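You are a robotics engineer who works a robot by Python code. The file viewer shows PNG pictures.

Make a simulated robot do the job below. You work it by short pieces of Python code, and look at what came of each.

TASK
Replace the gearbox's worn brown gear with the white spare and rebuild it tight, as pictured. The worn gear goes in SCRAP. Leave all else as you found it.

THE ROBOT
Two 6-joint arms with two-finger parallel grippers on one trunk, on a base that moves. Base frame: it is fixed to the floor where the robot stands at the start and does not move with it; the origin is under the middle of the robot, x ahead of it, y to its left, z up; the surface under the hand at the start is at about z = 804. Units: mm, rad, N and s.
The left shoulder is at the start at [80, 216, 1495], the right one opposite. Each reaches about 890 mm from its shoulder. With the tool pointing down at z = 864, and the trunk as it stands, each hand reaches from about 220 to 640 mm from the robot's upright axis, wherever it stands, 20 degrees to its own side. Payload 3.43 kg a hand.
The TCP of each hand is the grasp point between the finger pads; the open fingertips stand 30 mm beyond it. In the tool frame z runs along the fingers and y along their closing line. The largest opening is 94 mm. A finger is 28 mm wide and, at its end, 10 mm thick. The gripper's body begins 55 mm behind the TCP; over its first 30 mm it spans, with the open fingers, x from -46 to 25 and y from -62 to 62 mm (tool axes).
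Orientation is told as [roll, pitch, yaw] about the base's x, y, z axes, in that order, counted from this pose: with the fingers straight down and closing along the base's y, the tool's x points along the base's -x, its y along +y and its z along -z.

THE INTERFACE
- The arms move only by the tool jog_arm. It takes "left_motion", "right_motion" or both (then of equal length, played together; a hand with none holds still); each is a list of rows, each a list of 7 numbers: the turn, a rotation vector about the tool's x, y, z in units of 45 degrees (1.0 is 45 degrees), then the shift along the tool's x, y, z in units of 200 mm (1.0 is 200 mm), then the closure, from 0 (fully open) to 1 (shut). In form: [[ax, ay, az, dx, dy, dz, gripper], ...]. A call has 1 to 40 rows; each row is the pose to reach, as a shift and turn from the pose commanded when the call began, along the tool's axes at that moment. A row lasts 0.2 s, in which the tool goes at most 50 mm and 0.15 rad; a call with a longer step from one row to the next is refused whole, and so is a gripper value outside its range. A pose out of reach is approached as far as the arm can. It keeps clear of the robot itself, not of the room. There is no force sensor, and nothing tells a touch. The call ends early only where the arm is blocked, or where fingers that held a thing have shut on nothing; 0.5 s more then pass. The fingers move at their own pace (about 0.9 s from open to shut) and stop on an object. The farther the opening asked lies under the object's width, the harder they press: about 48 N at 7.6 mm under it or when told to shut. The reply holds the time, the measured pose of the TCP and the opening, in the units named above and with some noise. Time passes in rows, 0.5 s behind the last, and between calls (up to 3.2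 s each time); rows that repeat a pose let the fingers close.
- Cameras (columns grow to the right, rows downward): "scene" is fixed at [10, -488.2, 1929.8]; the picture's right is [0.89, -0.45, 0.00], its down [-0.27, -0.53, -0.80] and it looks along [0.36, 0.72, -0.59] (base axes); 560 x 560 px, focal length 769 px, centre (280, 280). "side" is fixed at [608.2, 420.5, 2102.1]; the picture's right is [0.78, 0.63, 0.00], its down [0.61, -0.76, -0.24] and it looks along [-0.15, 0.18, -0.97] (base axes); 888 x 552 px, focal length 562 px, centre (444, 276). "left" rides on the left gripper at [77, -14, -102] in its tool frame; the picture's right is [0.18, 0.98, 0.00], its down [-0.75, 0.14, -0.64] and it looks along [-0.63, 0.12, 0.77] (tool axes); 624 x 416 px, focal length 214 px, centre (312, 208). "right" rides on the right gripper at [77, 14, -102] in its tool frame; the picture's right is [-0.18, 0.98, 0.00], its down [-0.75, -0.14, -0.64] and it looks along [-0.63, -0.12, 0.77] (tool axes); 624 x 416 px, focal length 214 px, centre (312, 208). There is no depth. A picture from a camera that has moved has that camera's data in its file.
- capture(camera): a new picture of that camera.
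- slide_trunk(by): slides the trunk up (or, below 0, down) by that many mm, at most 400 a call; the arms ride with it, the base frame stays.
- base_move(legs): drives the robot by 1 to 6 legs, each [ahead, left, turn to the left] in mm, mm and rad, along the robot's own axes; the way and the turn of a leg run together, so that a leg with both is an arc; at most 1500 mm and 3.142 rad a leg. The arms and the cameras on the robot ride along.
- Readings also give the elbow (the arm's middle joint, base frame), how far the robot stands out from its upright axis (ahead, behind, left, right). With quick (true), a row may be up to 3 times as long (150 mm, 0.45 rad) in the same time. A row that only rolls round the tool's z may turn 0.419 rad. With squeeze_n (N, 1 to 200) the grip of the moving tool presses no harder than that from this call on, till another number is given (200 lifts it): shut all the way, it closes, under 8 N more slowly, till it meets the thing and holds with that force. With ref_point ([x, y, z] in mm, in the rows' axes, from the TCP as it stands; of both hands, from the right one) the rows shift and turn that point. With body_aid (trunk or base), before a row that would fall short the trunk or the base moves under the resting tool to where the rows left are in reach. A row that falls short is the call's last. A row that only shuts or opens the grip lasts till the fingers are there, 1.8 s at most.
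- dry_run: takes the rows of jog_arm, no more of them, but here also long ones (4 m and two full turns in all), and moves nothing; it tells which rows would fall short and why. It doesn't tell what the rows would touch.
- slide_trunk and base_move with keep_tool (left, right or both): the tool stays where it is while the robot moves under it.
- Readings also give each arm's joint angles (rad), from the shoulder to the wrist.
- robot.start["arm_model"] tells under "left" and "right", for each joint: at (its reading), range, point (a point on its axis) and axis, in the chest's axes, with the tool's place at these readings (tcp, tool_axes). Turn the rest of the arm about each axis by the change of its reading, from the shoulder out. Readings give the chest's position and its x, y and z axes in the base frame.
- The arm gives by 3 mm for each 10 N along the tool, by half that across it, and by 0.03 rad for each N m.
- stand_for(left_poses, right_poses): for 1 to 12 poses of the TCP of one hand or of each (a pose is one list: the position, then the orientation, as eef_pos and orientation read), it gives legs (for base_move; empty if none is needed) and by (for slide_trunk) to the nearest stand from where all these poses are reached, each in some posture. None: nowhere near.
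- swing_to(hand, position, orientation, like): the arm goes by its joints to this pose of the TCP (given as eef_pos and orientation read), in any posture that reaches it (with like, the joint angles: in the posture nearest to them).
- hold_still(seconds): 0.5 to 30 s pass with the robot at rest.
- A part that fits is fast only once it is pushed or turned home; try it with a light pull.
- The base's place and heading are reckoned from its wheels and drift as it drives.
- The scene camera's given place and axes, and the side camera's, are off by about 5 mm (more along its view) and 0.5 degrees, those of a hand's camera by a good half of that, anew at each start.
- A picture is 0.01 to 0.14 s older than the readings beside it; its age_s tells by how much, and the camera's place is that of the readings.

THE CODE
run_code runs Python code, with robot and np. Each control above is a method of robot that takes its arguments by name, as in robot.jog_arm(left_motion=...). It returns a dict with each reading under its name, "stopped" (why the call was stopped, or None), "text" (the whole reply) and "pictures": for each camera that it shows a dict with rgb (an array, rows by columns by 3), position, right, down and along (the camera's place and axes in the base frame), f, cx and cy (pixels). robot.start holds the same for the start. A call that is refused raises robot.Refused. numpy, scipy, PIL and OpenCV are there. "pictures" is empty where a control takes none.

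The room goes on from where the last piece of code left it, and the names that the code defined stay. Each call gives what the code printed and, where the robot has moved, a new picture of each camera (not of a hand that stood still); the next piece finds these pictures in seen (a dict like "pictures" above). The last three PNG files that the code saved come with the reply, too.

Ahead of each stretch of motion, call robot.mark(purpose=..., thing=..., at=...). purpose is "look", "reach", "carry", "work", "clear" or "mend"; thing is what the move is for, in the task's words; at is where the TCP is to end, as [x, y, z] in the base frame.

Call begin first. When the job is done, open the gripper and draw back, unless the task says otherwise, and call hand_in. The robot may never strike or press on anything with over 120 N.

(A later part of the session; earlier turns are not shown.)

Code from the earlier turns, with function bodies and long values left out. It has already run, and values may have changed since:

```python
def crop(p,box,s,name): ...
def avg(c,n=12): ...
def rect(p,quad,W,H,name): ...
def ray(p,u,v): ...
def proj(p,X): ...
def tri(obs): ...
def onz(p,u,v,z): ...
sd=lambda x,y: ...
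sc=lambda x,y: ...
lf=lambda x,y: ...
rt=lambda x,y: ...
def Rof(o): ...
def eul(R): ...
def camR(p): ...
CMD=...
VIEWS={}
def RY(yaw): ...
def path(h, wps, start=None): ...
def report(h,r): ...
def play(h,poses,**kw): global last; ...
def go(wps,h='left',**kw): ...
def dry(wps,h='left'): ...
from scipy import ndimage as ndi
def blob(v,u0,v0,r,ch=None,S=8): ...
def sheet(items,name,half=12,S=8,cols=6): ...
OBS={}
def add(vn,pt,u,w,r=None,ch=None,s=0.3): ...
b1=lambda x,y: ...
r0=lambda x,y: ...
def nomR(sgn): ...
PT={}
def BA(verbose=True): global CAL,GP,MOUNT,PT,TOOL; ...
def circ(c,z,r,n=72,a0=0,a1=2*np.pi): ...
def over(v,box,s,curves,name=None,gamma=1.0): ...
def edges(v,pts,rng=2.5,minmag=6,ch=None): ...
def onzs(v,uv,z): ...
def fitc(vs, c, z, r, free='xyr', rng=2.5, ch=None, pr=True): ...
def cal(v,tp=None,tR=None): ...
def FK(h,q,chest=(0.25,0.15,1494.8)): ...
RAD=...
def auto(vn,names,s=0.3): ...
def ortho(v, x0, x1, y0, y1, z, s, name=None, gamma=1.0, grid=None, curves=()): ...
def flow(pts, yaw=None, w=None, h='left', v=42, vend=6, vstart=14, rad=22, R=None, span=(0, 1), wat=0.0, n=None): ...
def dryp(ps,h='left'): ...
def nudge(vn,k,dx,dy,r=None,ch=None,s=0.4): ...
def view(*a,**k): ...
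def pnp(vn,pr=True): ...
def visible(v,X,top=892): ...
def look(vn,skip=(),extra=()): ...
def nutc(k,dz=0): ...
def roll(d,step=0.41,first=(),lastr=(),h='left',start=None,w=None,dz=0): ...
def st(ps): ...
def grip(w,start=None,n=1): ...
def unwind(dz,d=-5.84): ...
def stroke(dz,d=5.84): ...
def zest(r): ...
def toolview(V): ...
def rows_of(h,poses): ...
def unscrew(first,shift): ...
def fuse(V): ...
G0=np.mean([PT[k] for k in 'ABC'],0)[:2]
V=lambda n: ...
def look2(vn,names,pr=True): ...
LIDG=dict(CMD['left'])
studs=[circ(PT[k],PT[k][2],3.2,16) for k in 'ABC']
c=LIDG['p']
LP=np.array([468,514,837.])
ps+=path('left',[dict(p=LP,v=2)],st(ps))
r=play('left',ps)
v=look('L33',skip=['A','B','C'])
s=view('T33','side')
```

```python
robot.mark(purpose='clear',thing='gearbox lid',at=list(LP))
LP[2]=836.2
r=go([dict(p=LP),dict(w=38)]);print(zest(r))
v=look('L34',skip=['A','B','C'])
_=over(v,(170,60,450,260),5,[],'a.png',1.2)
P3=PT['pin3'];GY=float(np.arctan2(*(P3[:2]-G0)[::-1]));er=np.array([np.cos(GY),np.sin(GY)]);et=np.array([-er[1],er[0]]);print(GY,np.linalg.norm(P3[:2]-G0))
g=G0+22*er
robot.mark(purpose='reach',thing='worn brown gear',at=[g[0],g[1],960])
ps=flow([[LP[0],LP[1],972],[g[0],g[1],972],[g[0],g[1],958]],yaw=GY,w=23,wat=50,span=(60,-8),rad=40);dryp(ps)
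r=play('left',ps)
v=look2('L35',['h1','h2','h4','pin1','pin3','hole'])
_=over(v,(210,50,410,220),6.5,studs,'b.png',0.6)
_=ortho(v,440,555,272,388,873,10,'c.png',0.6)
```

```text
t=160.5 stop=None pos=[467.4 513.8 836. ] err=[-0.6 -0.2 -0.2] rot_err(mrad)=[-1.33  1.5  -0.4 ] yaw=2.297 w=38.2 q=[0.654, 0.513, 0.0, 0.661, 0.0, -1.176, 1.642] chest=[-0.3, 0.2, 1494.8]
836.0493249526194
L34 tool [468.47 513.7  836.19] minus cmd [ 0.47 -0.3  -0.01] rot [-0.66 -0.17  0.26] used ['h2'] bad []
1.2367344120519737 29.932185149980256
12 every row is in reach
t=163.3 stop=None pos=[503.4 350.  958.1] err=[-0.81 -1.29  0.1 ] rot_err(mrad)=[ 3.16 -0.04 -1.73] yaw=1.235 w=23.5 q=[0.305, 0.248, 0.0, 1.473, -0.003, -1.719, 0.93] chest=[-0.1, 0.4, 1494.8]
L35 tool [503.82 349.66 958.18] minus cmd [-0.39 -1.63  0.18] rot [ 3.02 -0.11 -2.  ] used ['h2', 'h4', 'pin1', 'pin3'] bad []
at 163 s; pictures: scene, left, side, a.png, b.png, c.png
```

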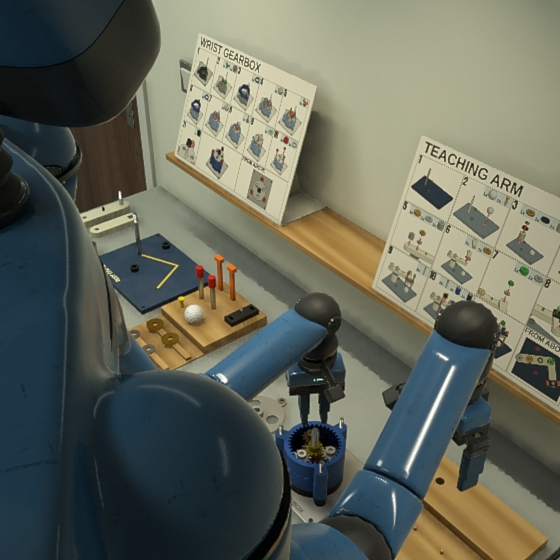

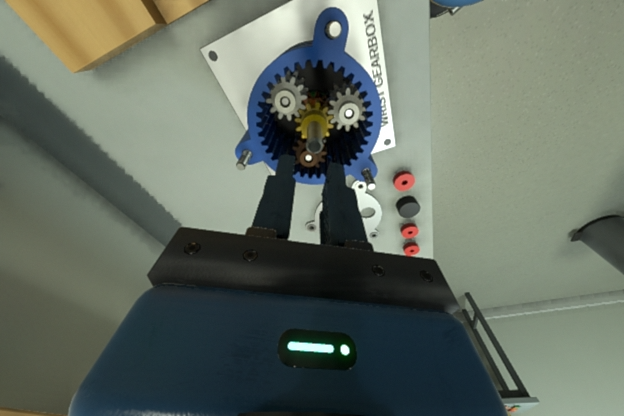

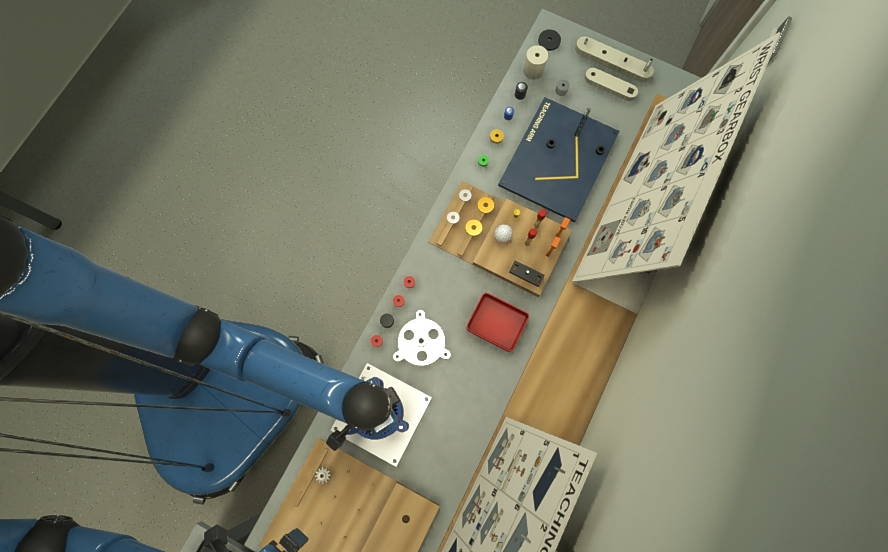

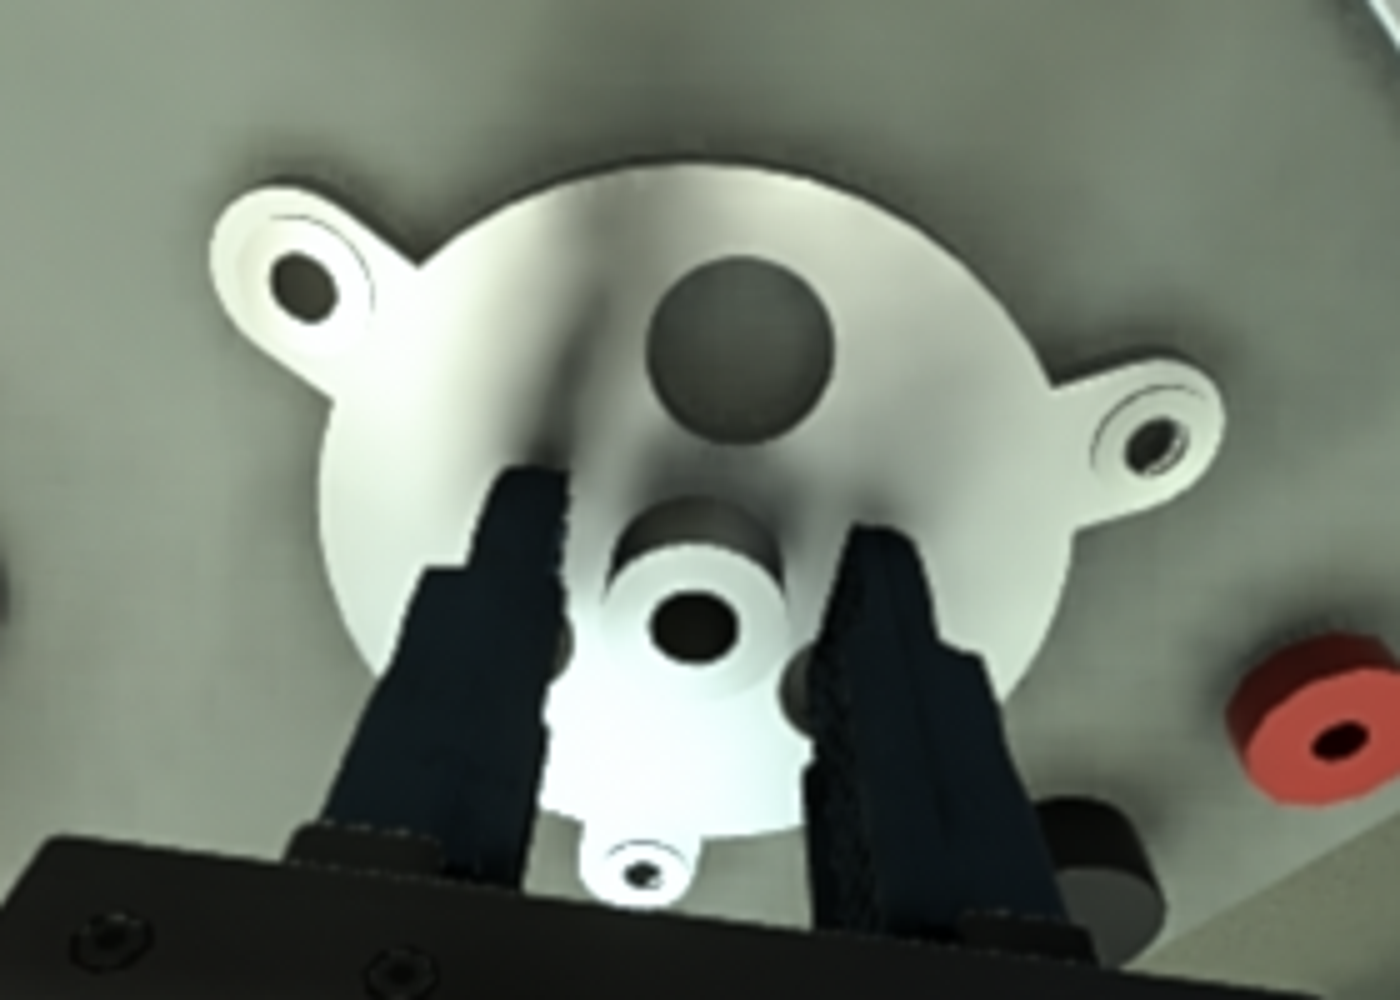

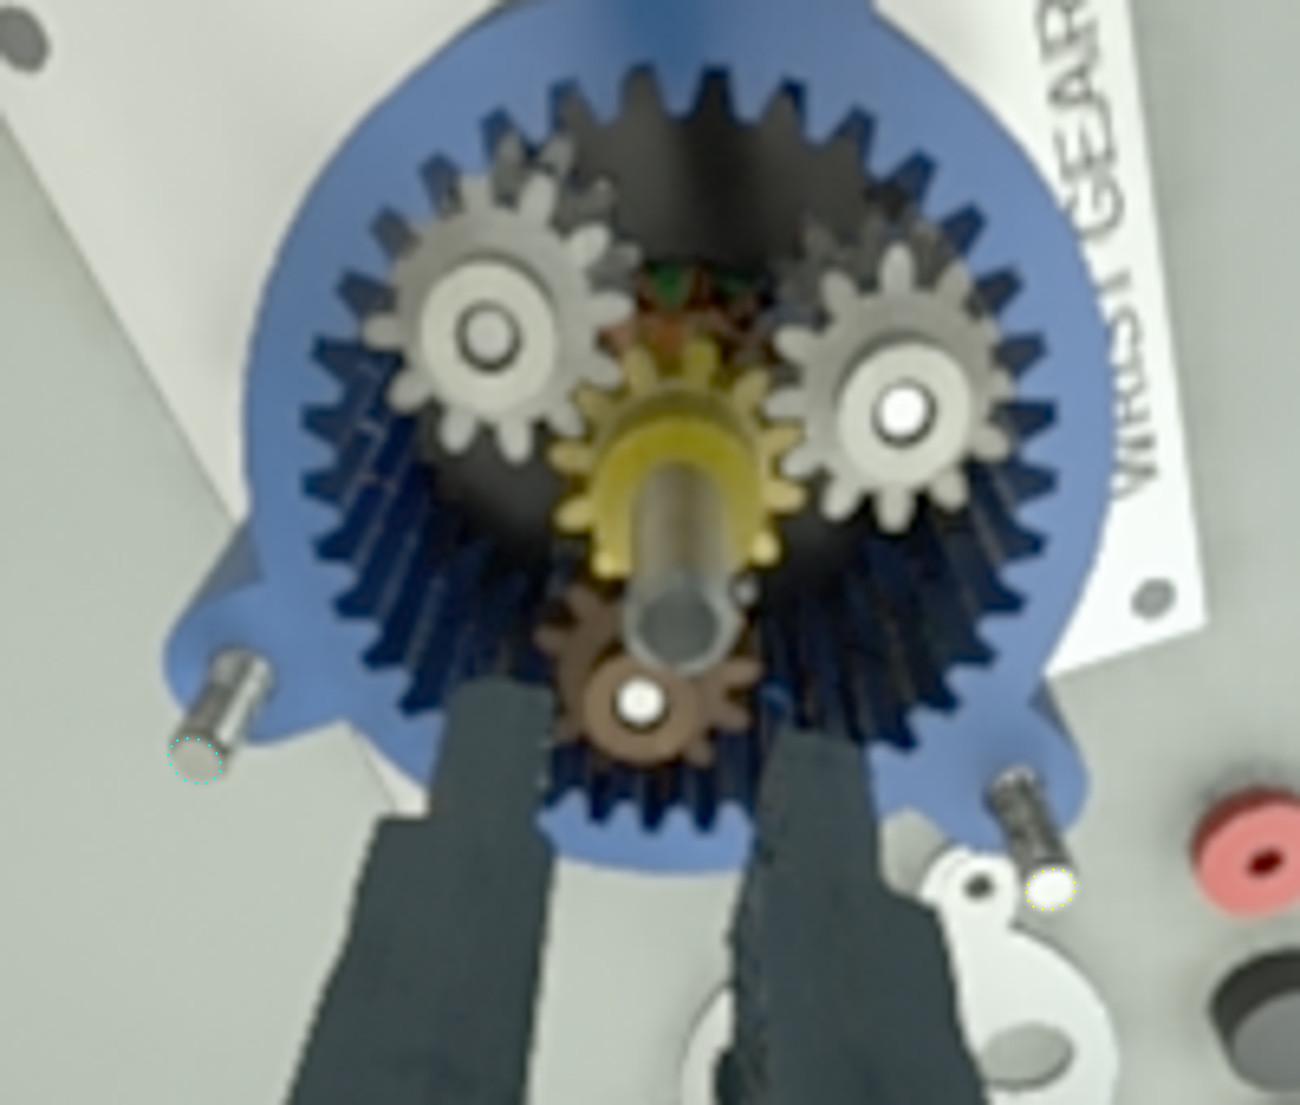

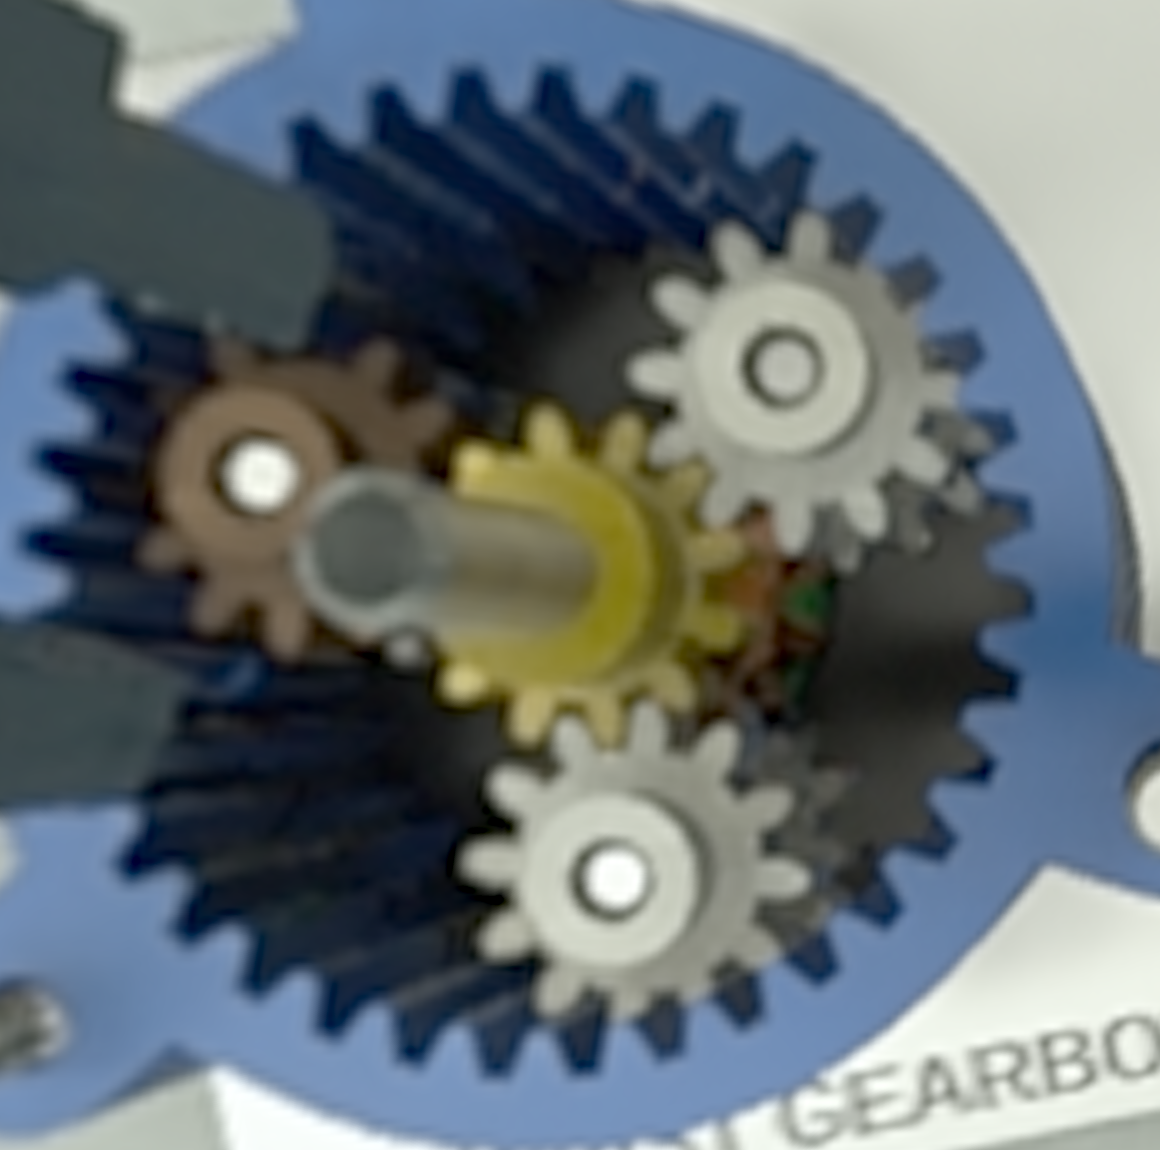

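```python
v=CAL['L35'];S33=cal(VIEWS['S33'])
P1=PT['pin1'];a2=GY-2*np.pi/3;P2=np.r_[G0+30*np.array([np.cos(a2),np.sin(a2)]),879]
PT['pin2']=P2;RAD['pin2']=(3,None);auto('L35',['pin2']);print(onz(v,*OBS[('L35','pin2')][0],879),P2,onz(v,*OBS[('L35','pin1')][0],879),onz(v,*OBS[('L35','pin3')][0],879))
print('ring');ring=fitc([(v,25,45),(v,55,85),(v,145,200),(v,300,360),(S33,30,115)],G0,885,55,'zr',2)
print('planet hub');ph=fitc([(v,0,360),(CAL['L2'],0,360),(CAL['L25'],0,360),(S33,0,360)],P1,880,9,'xyzr',2)
print('sun hub');su=fitc([(v,170,330),(S33,180,330)],G0,880,10,'zr',2)
print('spare hub');sp=fitc([(CAL['L3'],0,360),(CAL['L25'],0,360),(CAL['L18'],0,360),(CAL['L31'],0,360),(CAL['L32'],0,360)],PT['spare'],822.6,9,'xyzr',2)
def polar(v,c,z,rs,n=360,ch=None):
    out=[]
    for r_ in rs:
        uv=proj(v,circ(c,z,r_,n+1)[:-1]);g=v['f32'].mean(2) if ch is None else v['f32']@np.array(ch,float)
        out.append(ndi.map_coordinates(g,[uv[:,1]-.5,uv[:,0]-.5],order=3,mode='nearest'))
    return np.mean(out,0)
def phase(v,c,z,rs,N=12,a0=0,a1=360,ch=None):
    g=polar(v,c,z,rs,720,ch);idx=np.arange(int(2*a0),int(2*a1));a=np.deg2rad(idx/2);g=g[idx%720];g=g-np.polyval(np.polyfit(a,g,1),a)
    F=(g*np.exp(1j*N*a)).mean();return round(float(np.rad2deg(np.angle(F))/N%(360/N)),2),round(float(abs(F)),2)
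for z in range(866,878,2): print(z,phase(v,P1,z,[15,16]),phase(v,P2,z,[15,16]),phase(v,G0,z,[15,16],a0=130,a1=370,ch=[.5,.5,-1]))
for z in range(808,820,2): print(z,[phase(CAL[n],[sp['x'],sp['y']],z,[15,16],ch=[0,0,1]) for n in ['L3','L25','L18','right0']])
print('ring phase',phase(v,G0,ring['z'],[45,46],36,0,360,[-1,0,1]))
for r_ in np.arange(41,49): print(r_,phase(v,G0,ring['z'],[r_],36,225,275,[-1,0,1]),phase(v,G0,ring['z'],[r_],36,110,150,[-1,0,1]))
tv=toolview(VIEWS['left0']);print(onz(tv,365.6,198.8,-30),onz(tv,378.3,171.6,-30))
tv=toolview(VIEWS['L21'])
def box(x0,x1,y0,y1,z):
    s=np.linspace(0,1,12)[:,None];C_=np.array([[x0,y0,z],[x1,y0,z],[x1,y1,z],[x0,y1,z],[x0,y0,z]]);return np.vstack([C_[i]+(C_[i+1]-C_[i])*s for i in range(4)])
hw=VIEWS['L21']['w']/2
_=over(tv,(230,130,390,260),8,[box(-14,14,hw,hw+10,-30),box(-14,14,-hw,-hw-10,-30),box(-14,14,hw,hw+10,-10),box(-14,14,-hw,-hw-10,-10)],'a.png',0.5)
_=ortho(v,440,555,272,388,ring['z'],10,'c.png',0.5,curves=[circ(G0,ring['z'],42.5,200),circ(G0,ring['z'],55,200)])
s=view('S35','scene');_=over(cal(s),(280,380,360,480),11,[],'b.png',0.6)
```

```text
[516.97 307.96 879.  ] [516.63 307.82 879.  ] [467.82 324.38 879.  ] [506.78 358.73 879.  ]
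ring
{'x': 497.0, 'y': 330.51, 'z': 886.03, 'r': 54.46} n 60 mad px 0.20
planet hub
{'x': 467.81, 'y': 324.46, 'z': 881.09, 'r': 8.23} n 334 mad px 0.17
sun hub
{'x': 497.0, 'y': 330.51, 'z': 883.28, 'r': 10.83} n 65 mad px 0.17
spare hub
{'x': 488.53, 'y': 153.09, 'z': 823.28, 'r': 8.11} n 357 mad px 0.11
866 (26.19, 10.37) (25.57, 9.48) (10.43, 2.31)
868 (26.17, 18.17) (25.92, 14.6) (11.12, 5.65)
870 (26.09, 23.59) (26.1, 18.17) (11.47, 8.34)
872 (26.03, 25.92) (26.22, 19.97) (11.76, 9.59)
874 (26.01, 24.09) (26.31, 19.58) (12.05, 9.03)
876 (26.15, 18.09) (26.35, 16.66) (12.43, 6.75)
808 [(28.81, 8.42), (28.14, 8.6), (2.34, 0.3), (13.14, 26.0)]
810 [(27.78, 3.59), (24.2, 0.88), (27.62, 6.5), (13.09, 27.99)]
812 [(12.8, 16.6), (13.3, 15.68), (13.33, 7.77), (13.05, 28.14)]
814 [(12.89, 28.43), (13.06, 23.53), (12.84, 22.57), (13.02, 26.51)]
816 [(12.93, 17.12), (12.81, 14.25), (12.36, 8.22), (13.01, 23.36)]
818 [(26.49, 2.42), (29.39, 1.23), (28.02, 8.09), (13.04, 19.09)]
ring phase (1.63, 10.49)
41 (1.7, 0.32) (2.68, 0.53)
42 (1.86, 3.3) (1.57, 2.55)
43 (1.87, 9.91) (1.26, 5.81)
44 (1.86, 13.26) (1.14, 8.59)
45 (1.85, 13.3) (1.06, 10.12)
46 (1.78, 11.54) (0.95, 9.01)
47 (1.67, 5.36) (0.71, 6.13)
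48 (1.82, 0.49) (0.16, 3.62)
[ 11.12  47.18 -30.  ] [-13.94  47.78 -30.  ]
at 163 s; pictures: a.png, c.png, b.png
```

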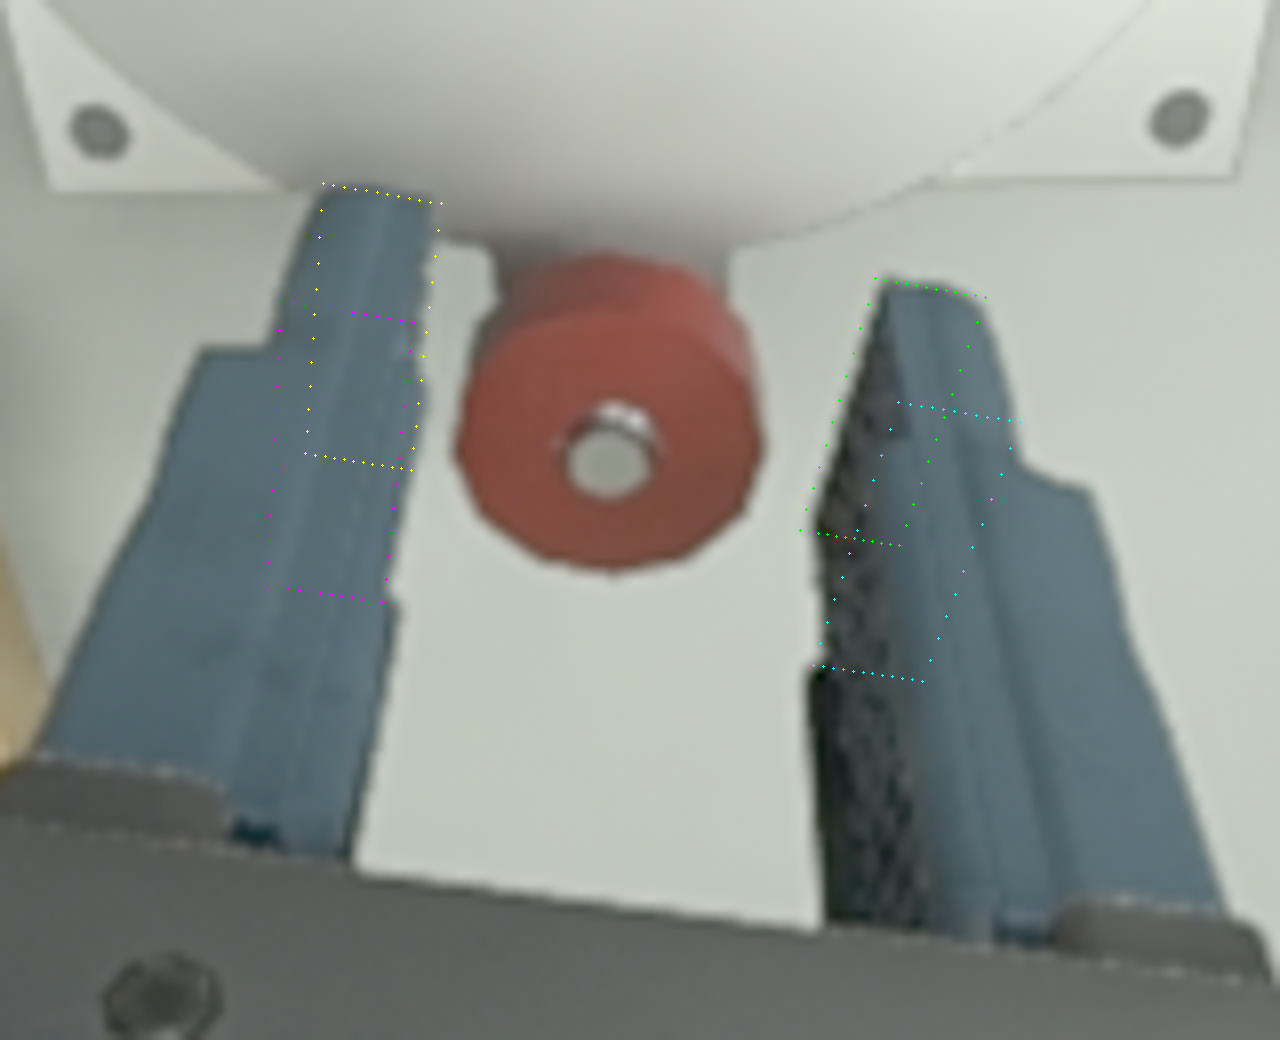

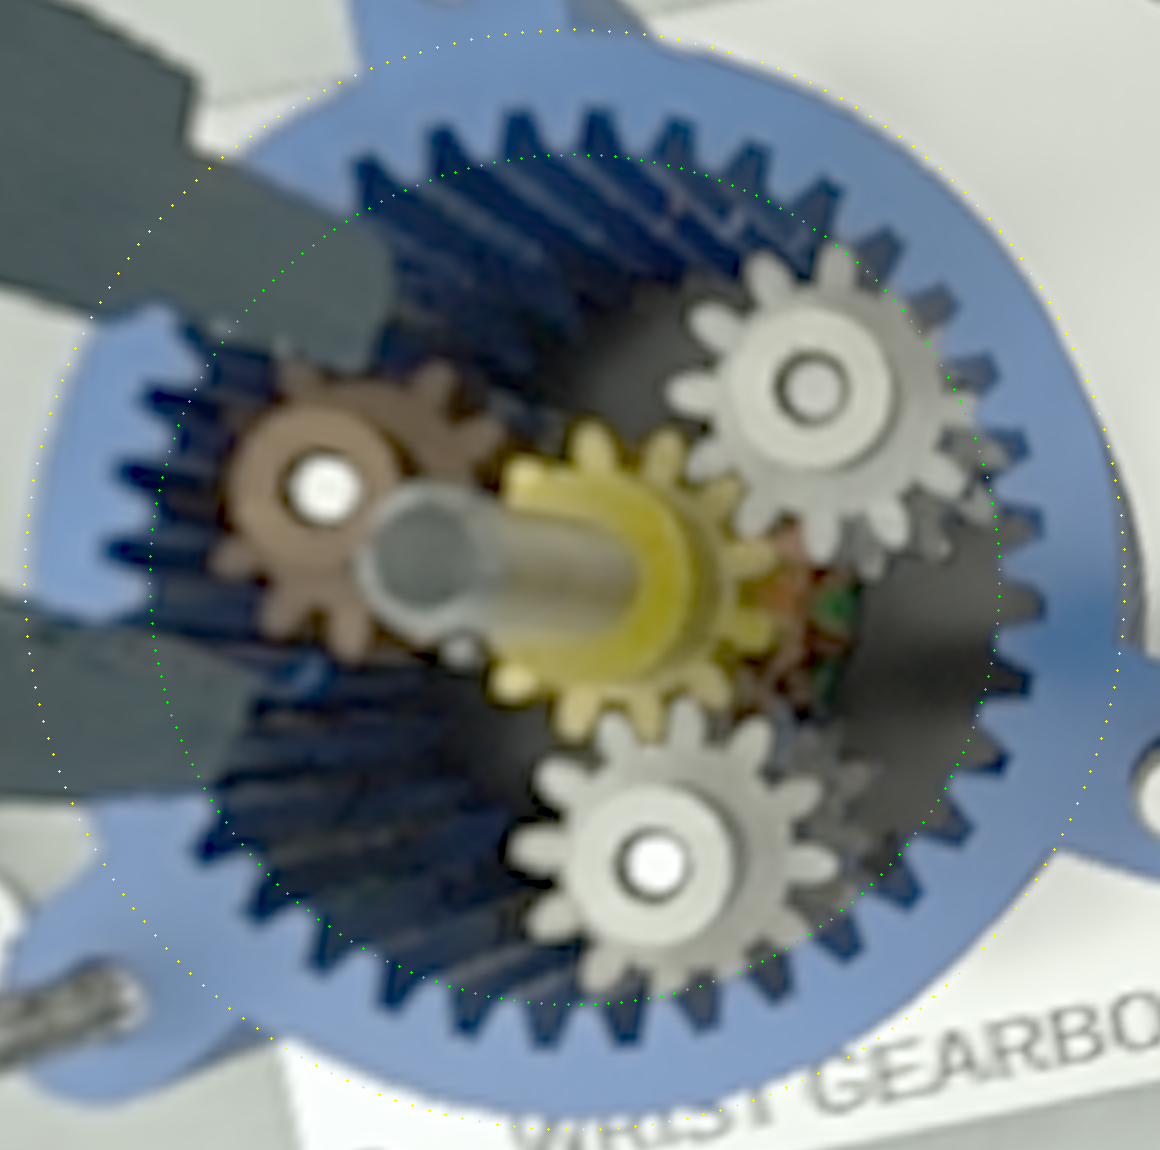

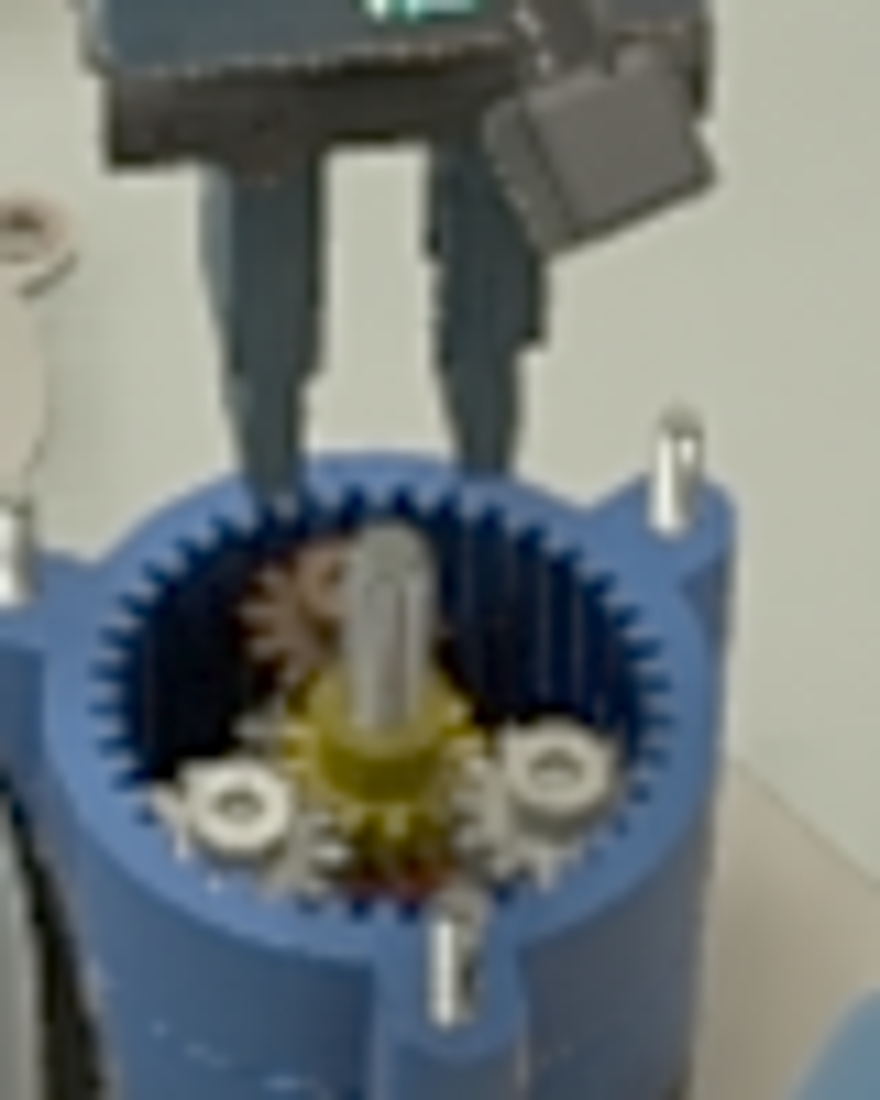

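```python
PT['pin2']=onz(v,*OBS[('L35','pin2')][0],879)
def rt_(vn,off=(0,0,0)):
    tp,tR=TOOL[vn];q=tp+tR@np.array(off,float);d=q[:2]-PT['pin3'][:2]
    print('  radial %.2f tangential %.2f z %.2f yaw err %.4f'%(d@er+30,d@et,q[2],eul(tR)[2]-GY))
def gp(rad_,tan_,z): return np.r_[PT['pin3'][:2]+er*(rad_-30)+et*tan_,z]
robot.mark(purpose='reach',thing='worn brown gear',at=list(gp(22.5,0,904)))
r=play('left',flow([gp(21,0.2,920)],w=20,v=10,vstart=7,vend=4))
v=look2('L36',['h2','h4','pin1','pin2']);rt_('L36',(0,0,30))
def fing(vn,dz=0):
    tp,tR=TOOL[vn];hw=VIEWS[vn]['w']/2
    return [tp+box(-14,14,s*hw,s*(hw+10),30)@tR.T+[0,0,dz] for s in (1,-1)]
_=over(v,(240,100,380,220),9,fing('L36',-4.5),'b.png',0.5)
```

```text
t=164.7 stop=None pos=[503.8 349.4 919.6] err=[ 0.12 -0.95 -0.4 ] rot_err(mrad)=[ 3.16 -0.04 -1.73] yaw=1.235 w=20.4 q=[0.305, 0.25, 0.0, 1.347, -0.003, -1.595, 0.93] chest=[-0.1, 0.2, 1494.8]
L36 tool [503.69 349.37 920.24] minus cmd [ 0.01 -0.98  0.24] rot [ 2.3  -0.37 -1.66] used ['h4', 'pin1', 'pin2'] bad ['h2']
  radial 20.15 tangential -0.12 z 890.24 yaw err -0.0017
at 165 s; pictures: scene, left, side, b.png
```

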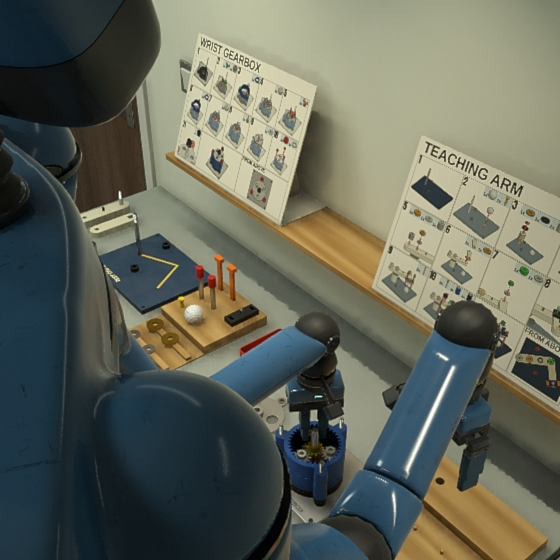

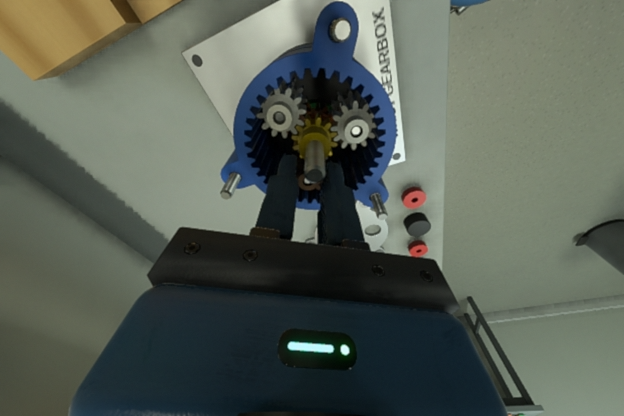

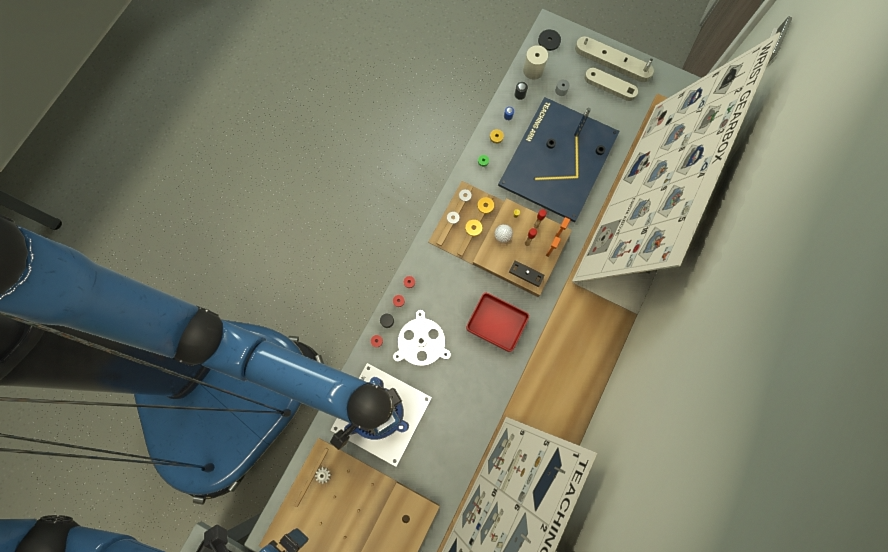

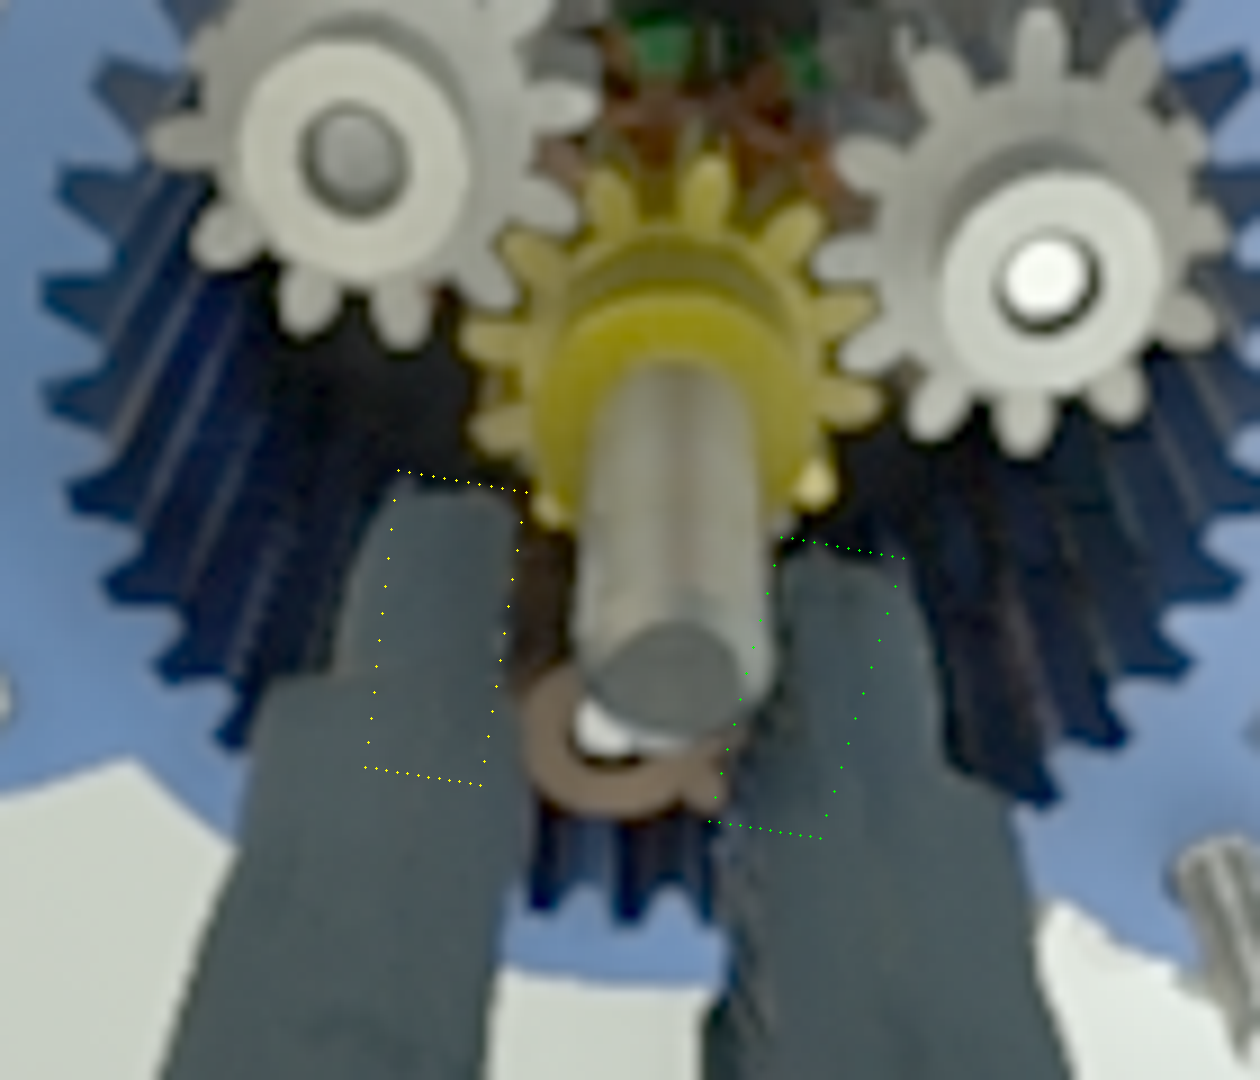

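```python
r=go([dict(p=gp(22,0.2,912),v=4),dict(p=gp(23.3,0.2,903.3),v=3)]);print(zest(r))
v=look2('L37',['h4','pin1','pin2']);rt_('L37',(0,0,30))
_=over(v,(240,100,380,220),9,fing('L37'),'b.png',0.5)
s=view('S37','scene');_=over(cal(s),(280,390,360,480),11,[],'c.png',0.6)
```

```text
t=166.2 stop=None pos=[504.7 352.9 904.2] err=[0.27 0.38 0.9 ] rot_err(mrad)=[ 2.5  -1.93 -1.74] yaw=1.235 w=20.2 q=[0.311, 0.26, 0.0, 1.285, -0.003, -1.543, 0.925] chest=[-0.7, -0.0, 1494.9]
904.2532657283849
L37 tool [504.05 352.41 904.5 ] minus cmd [-0.38 -0.11  1.2 ] rot [ 2.93 -1.82 -1.09] used ['h4', 'pin1'] bad ['pin2']
  radial 23.17 tangential 0.50 z 874.50 yaw err -0.0011
at 166 s; pictures: scene, left, side, b.png, c.png
```

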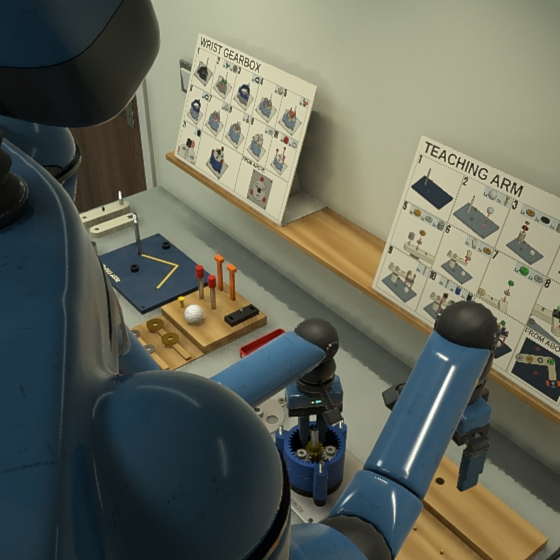

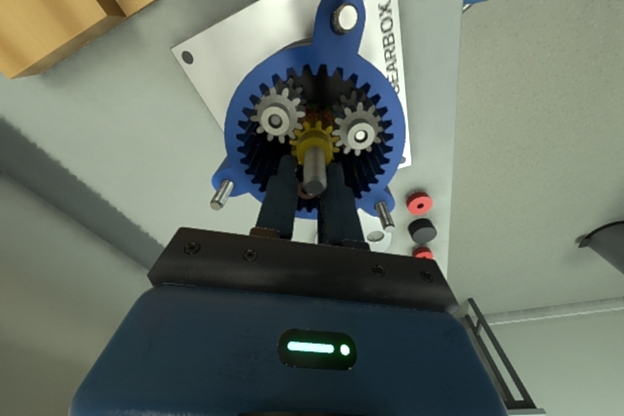

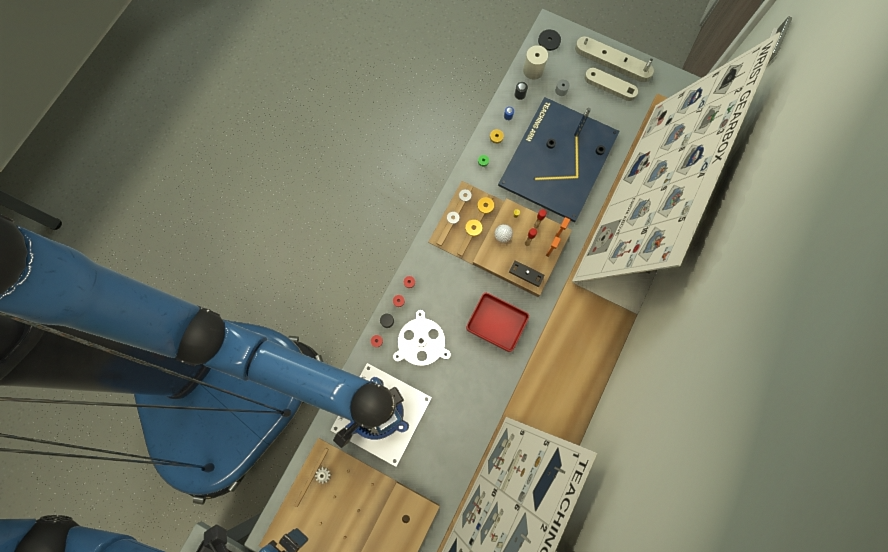

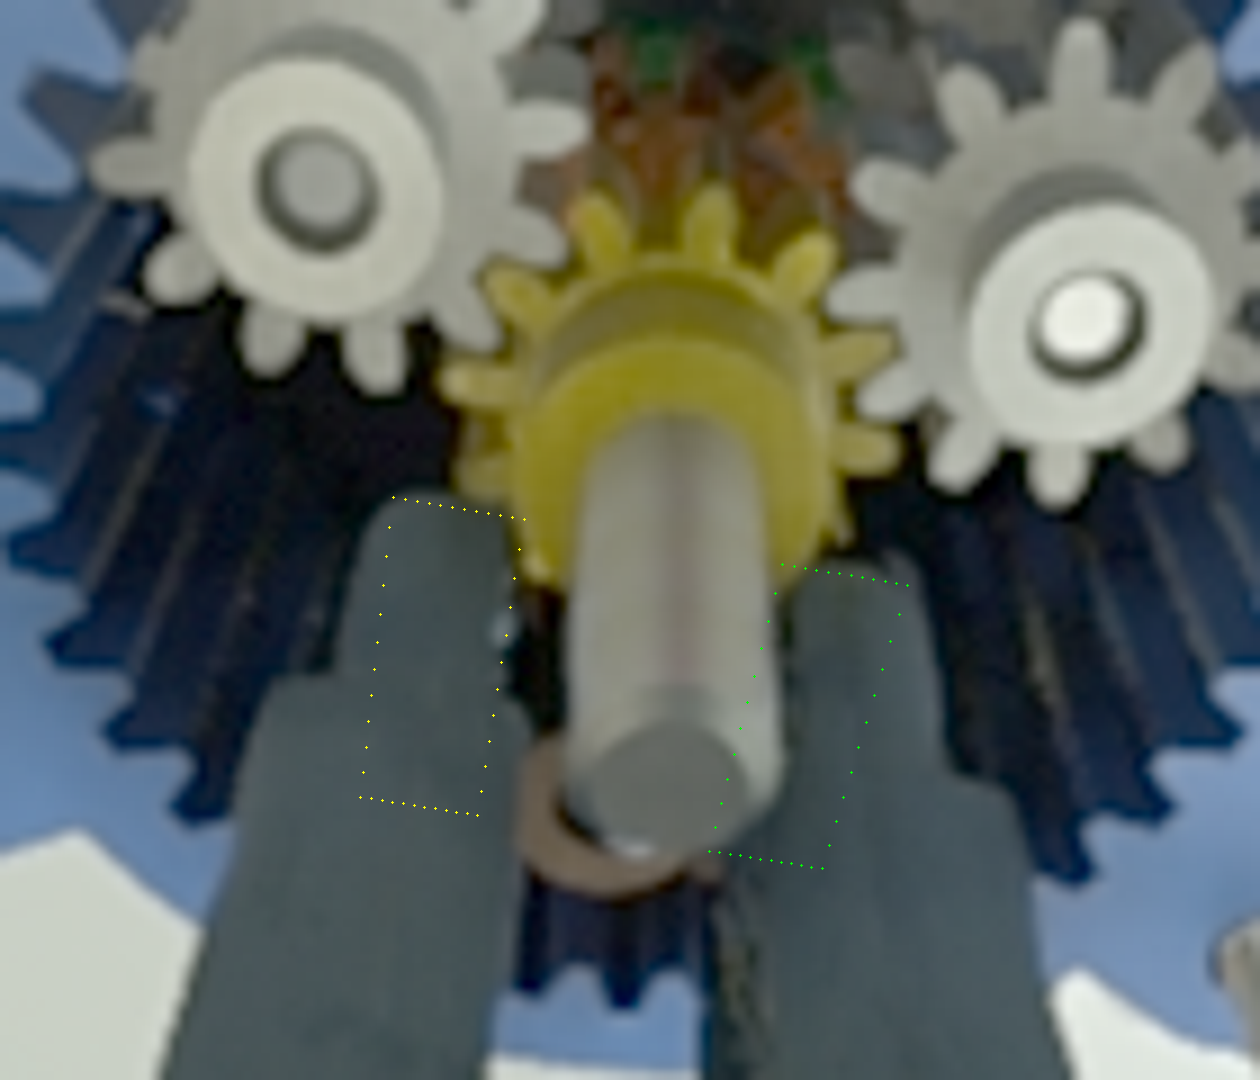

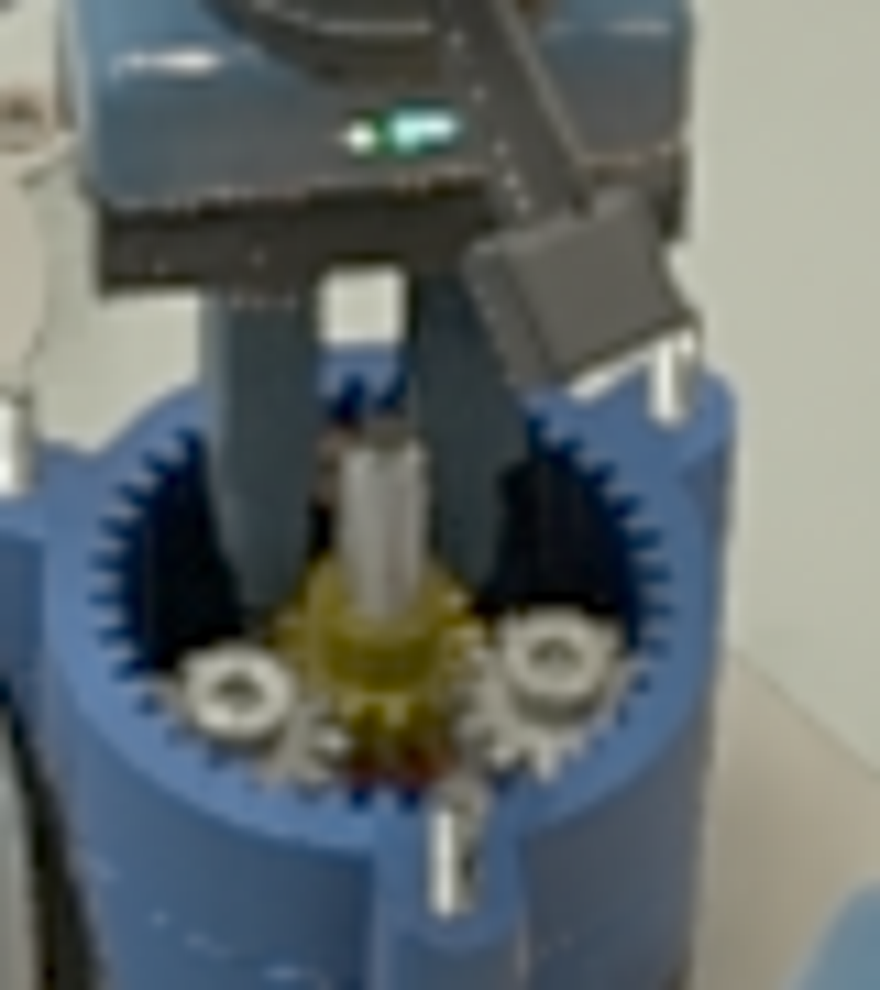

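```python
robot.mark(purpose='work',thing='worn brown gear',at=list(gp(23.3,0,935)))
r=go([dict(p=gp(23.3,-0.2,903.3)),dict(w=0)],squeeze_n=30)
v=look2('L38',['h4','pin1']);rt_('L38',(0,0,30))
_=over(v,(240,100,380,220),9,[],'a.png',0.5)
assert 13<r['left_gripper_width']<16.8
r=go([dict(p=gp(23.3,-0.2,918),v=3)]);print(zest(r))
v=look2('L39',['h4','pin1']);rt_('L39',(0,0,30))
_=over(v,(240,100,380,220),9,[],'b.png',0.5)
s=view('S39','scene');_=over(cal(s),(280,390,360,480),11,[],'c.png',0.6)
```

```text
t=167.3 stop=None pos=[505.1 353.  904.2] err=[0.29 0.61 0.9 ] rot_err(mrad)=[-0.94  0.33 -1.73] yaw=1.235 w=14.9 q=[0.312, 0.264, 0.0, 1.281, 0.0, -1.546, 0.923] chest=[-0.5, 0.1, 1494.8]
L38 tool [504.42 352.27 904.45] minus cmd [-0.39 -0.12  1.15] rot [-1.26 -0.13  0.17] used ['h4', 'pin1'] bad []
  radial 23.02 tangential 0.11 z 874.45 yaw err 0.0002
t=168.6 stop=None pos=[505.5 352.5 915.9] err=[ 0.69  0.11 -2.1 ] rot_err(mrad)=[ 0.66  1.89 -1.73] yaw=1.235 w=14.9 q=[0.311, 0.258, 0.0, 1.328, 0.0, -1.588, 0.925] chest=[-0.1, 0.4, 1494.8]
916.6029530867023
L39 tool [505.08 352.04 916.87] minus cmd [ 0.28 -0.35 -1.13] rot [-0.28  1.81  0.33] used ['h4', 'pin1'] bad []
  radial 23.04 tangential -0.52 z 886.87 yaw err 0.0003
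at 169 s; pictures: scene, left, side, a.png, b.png, c.png
```

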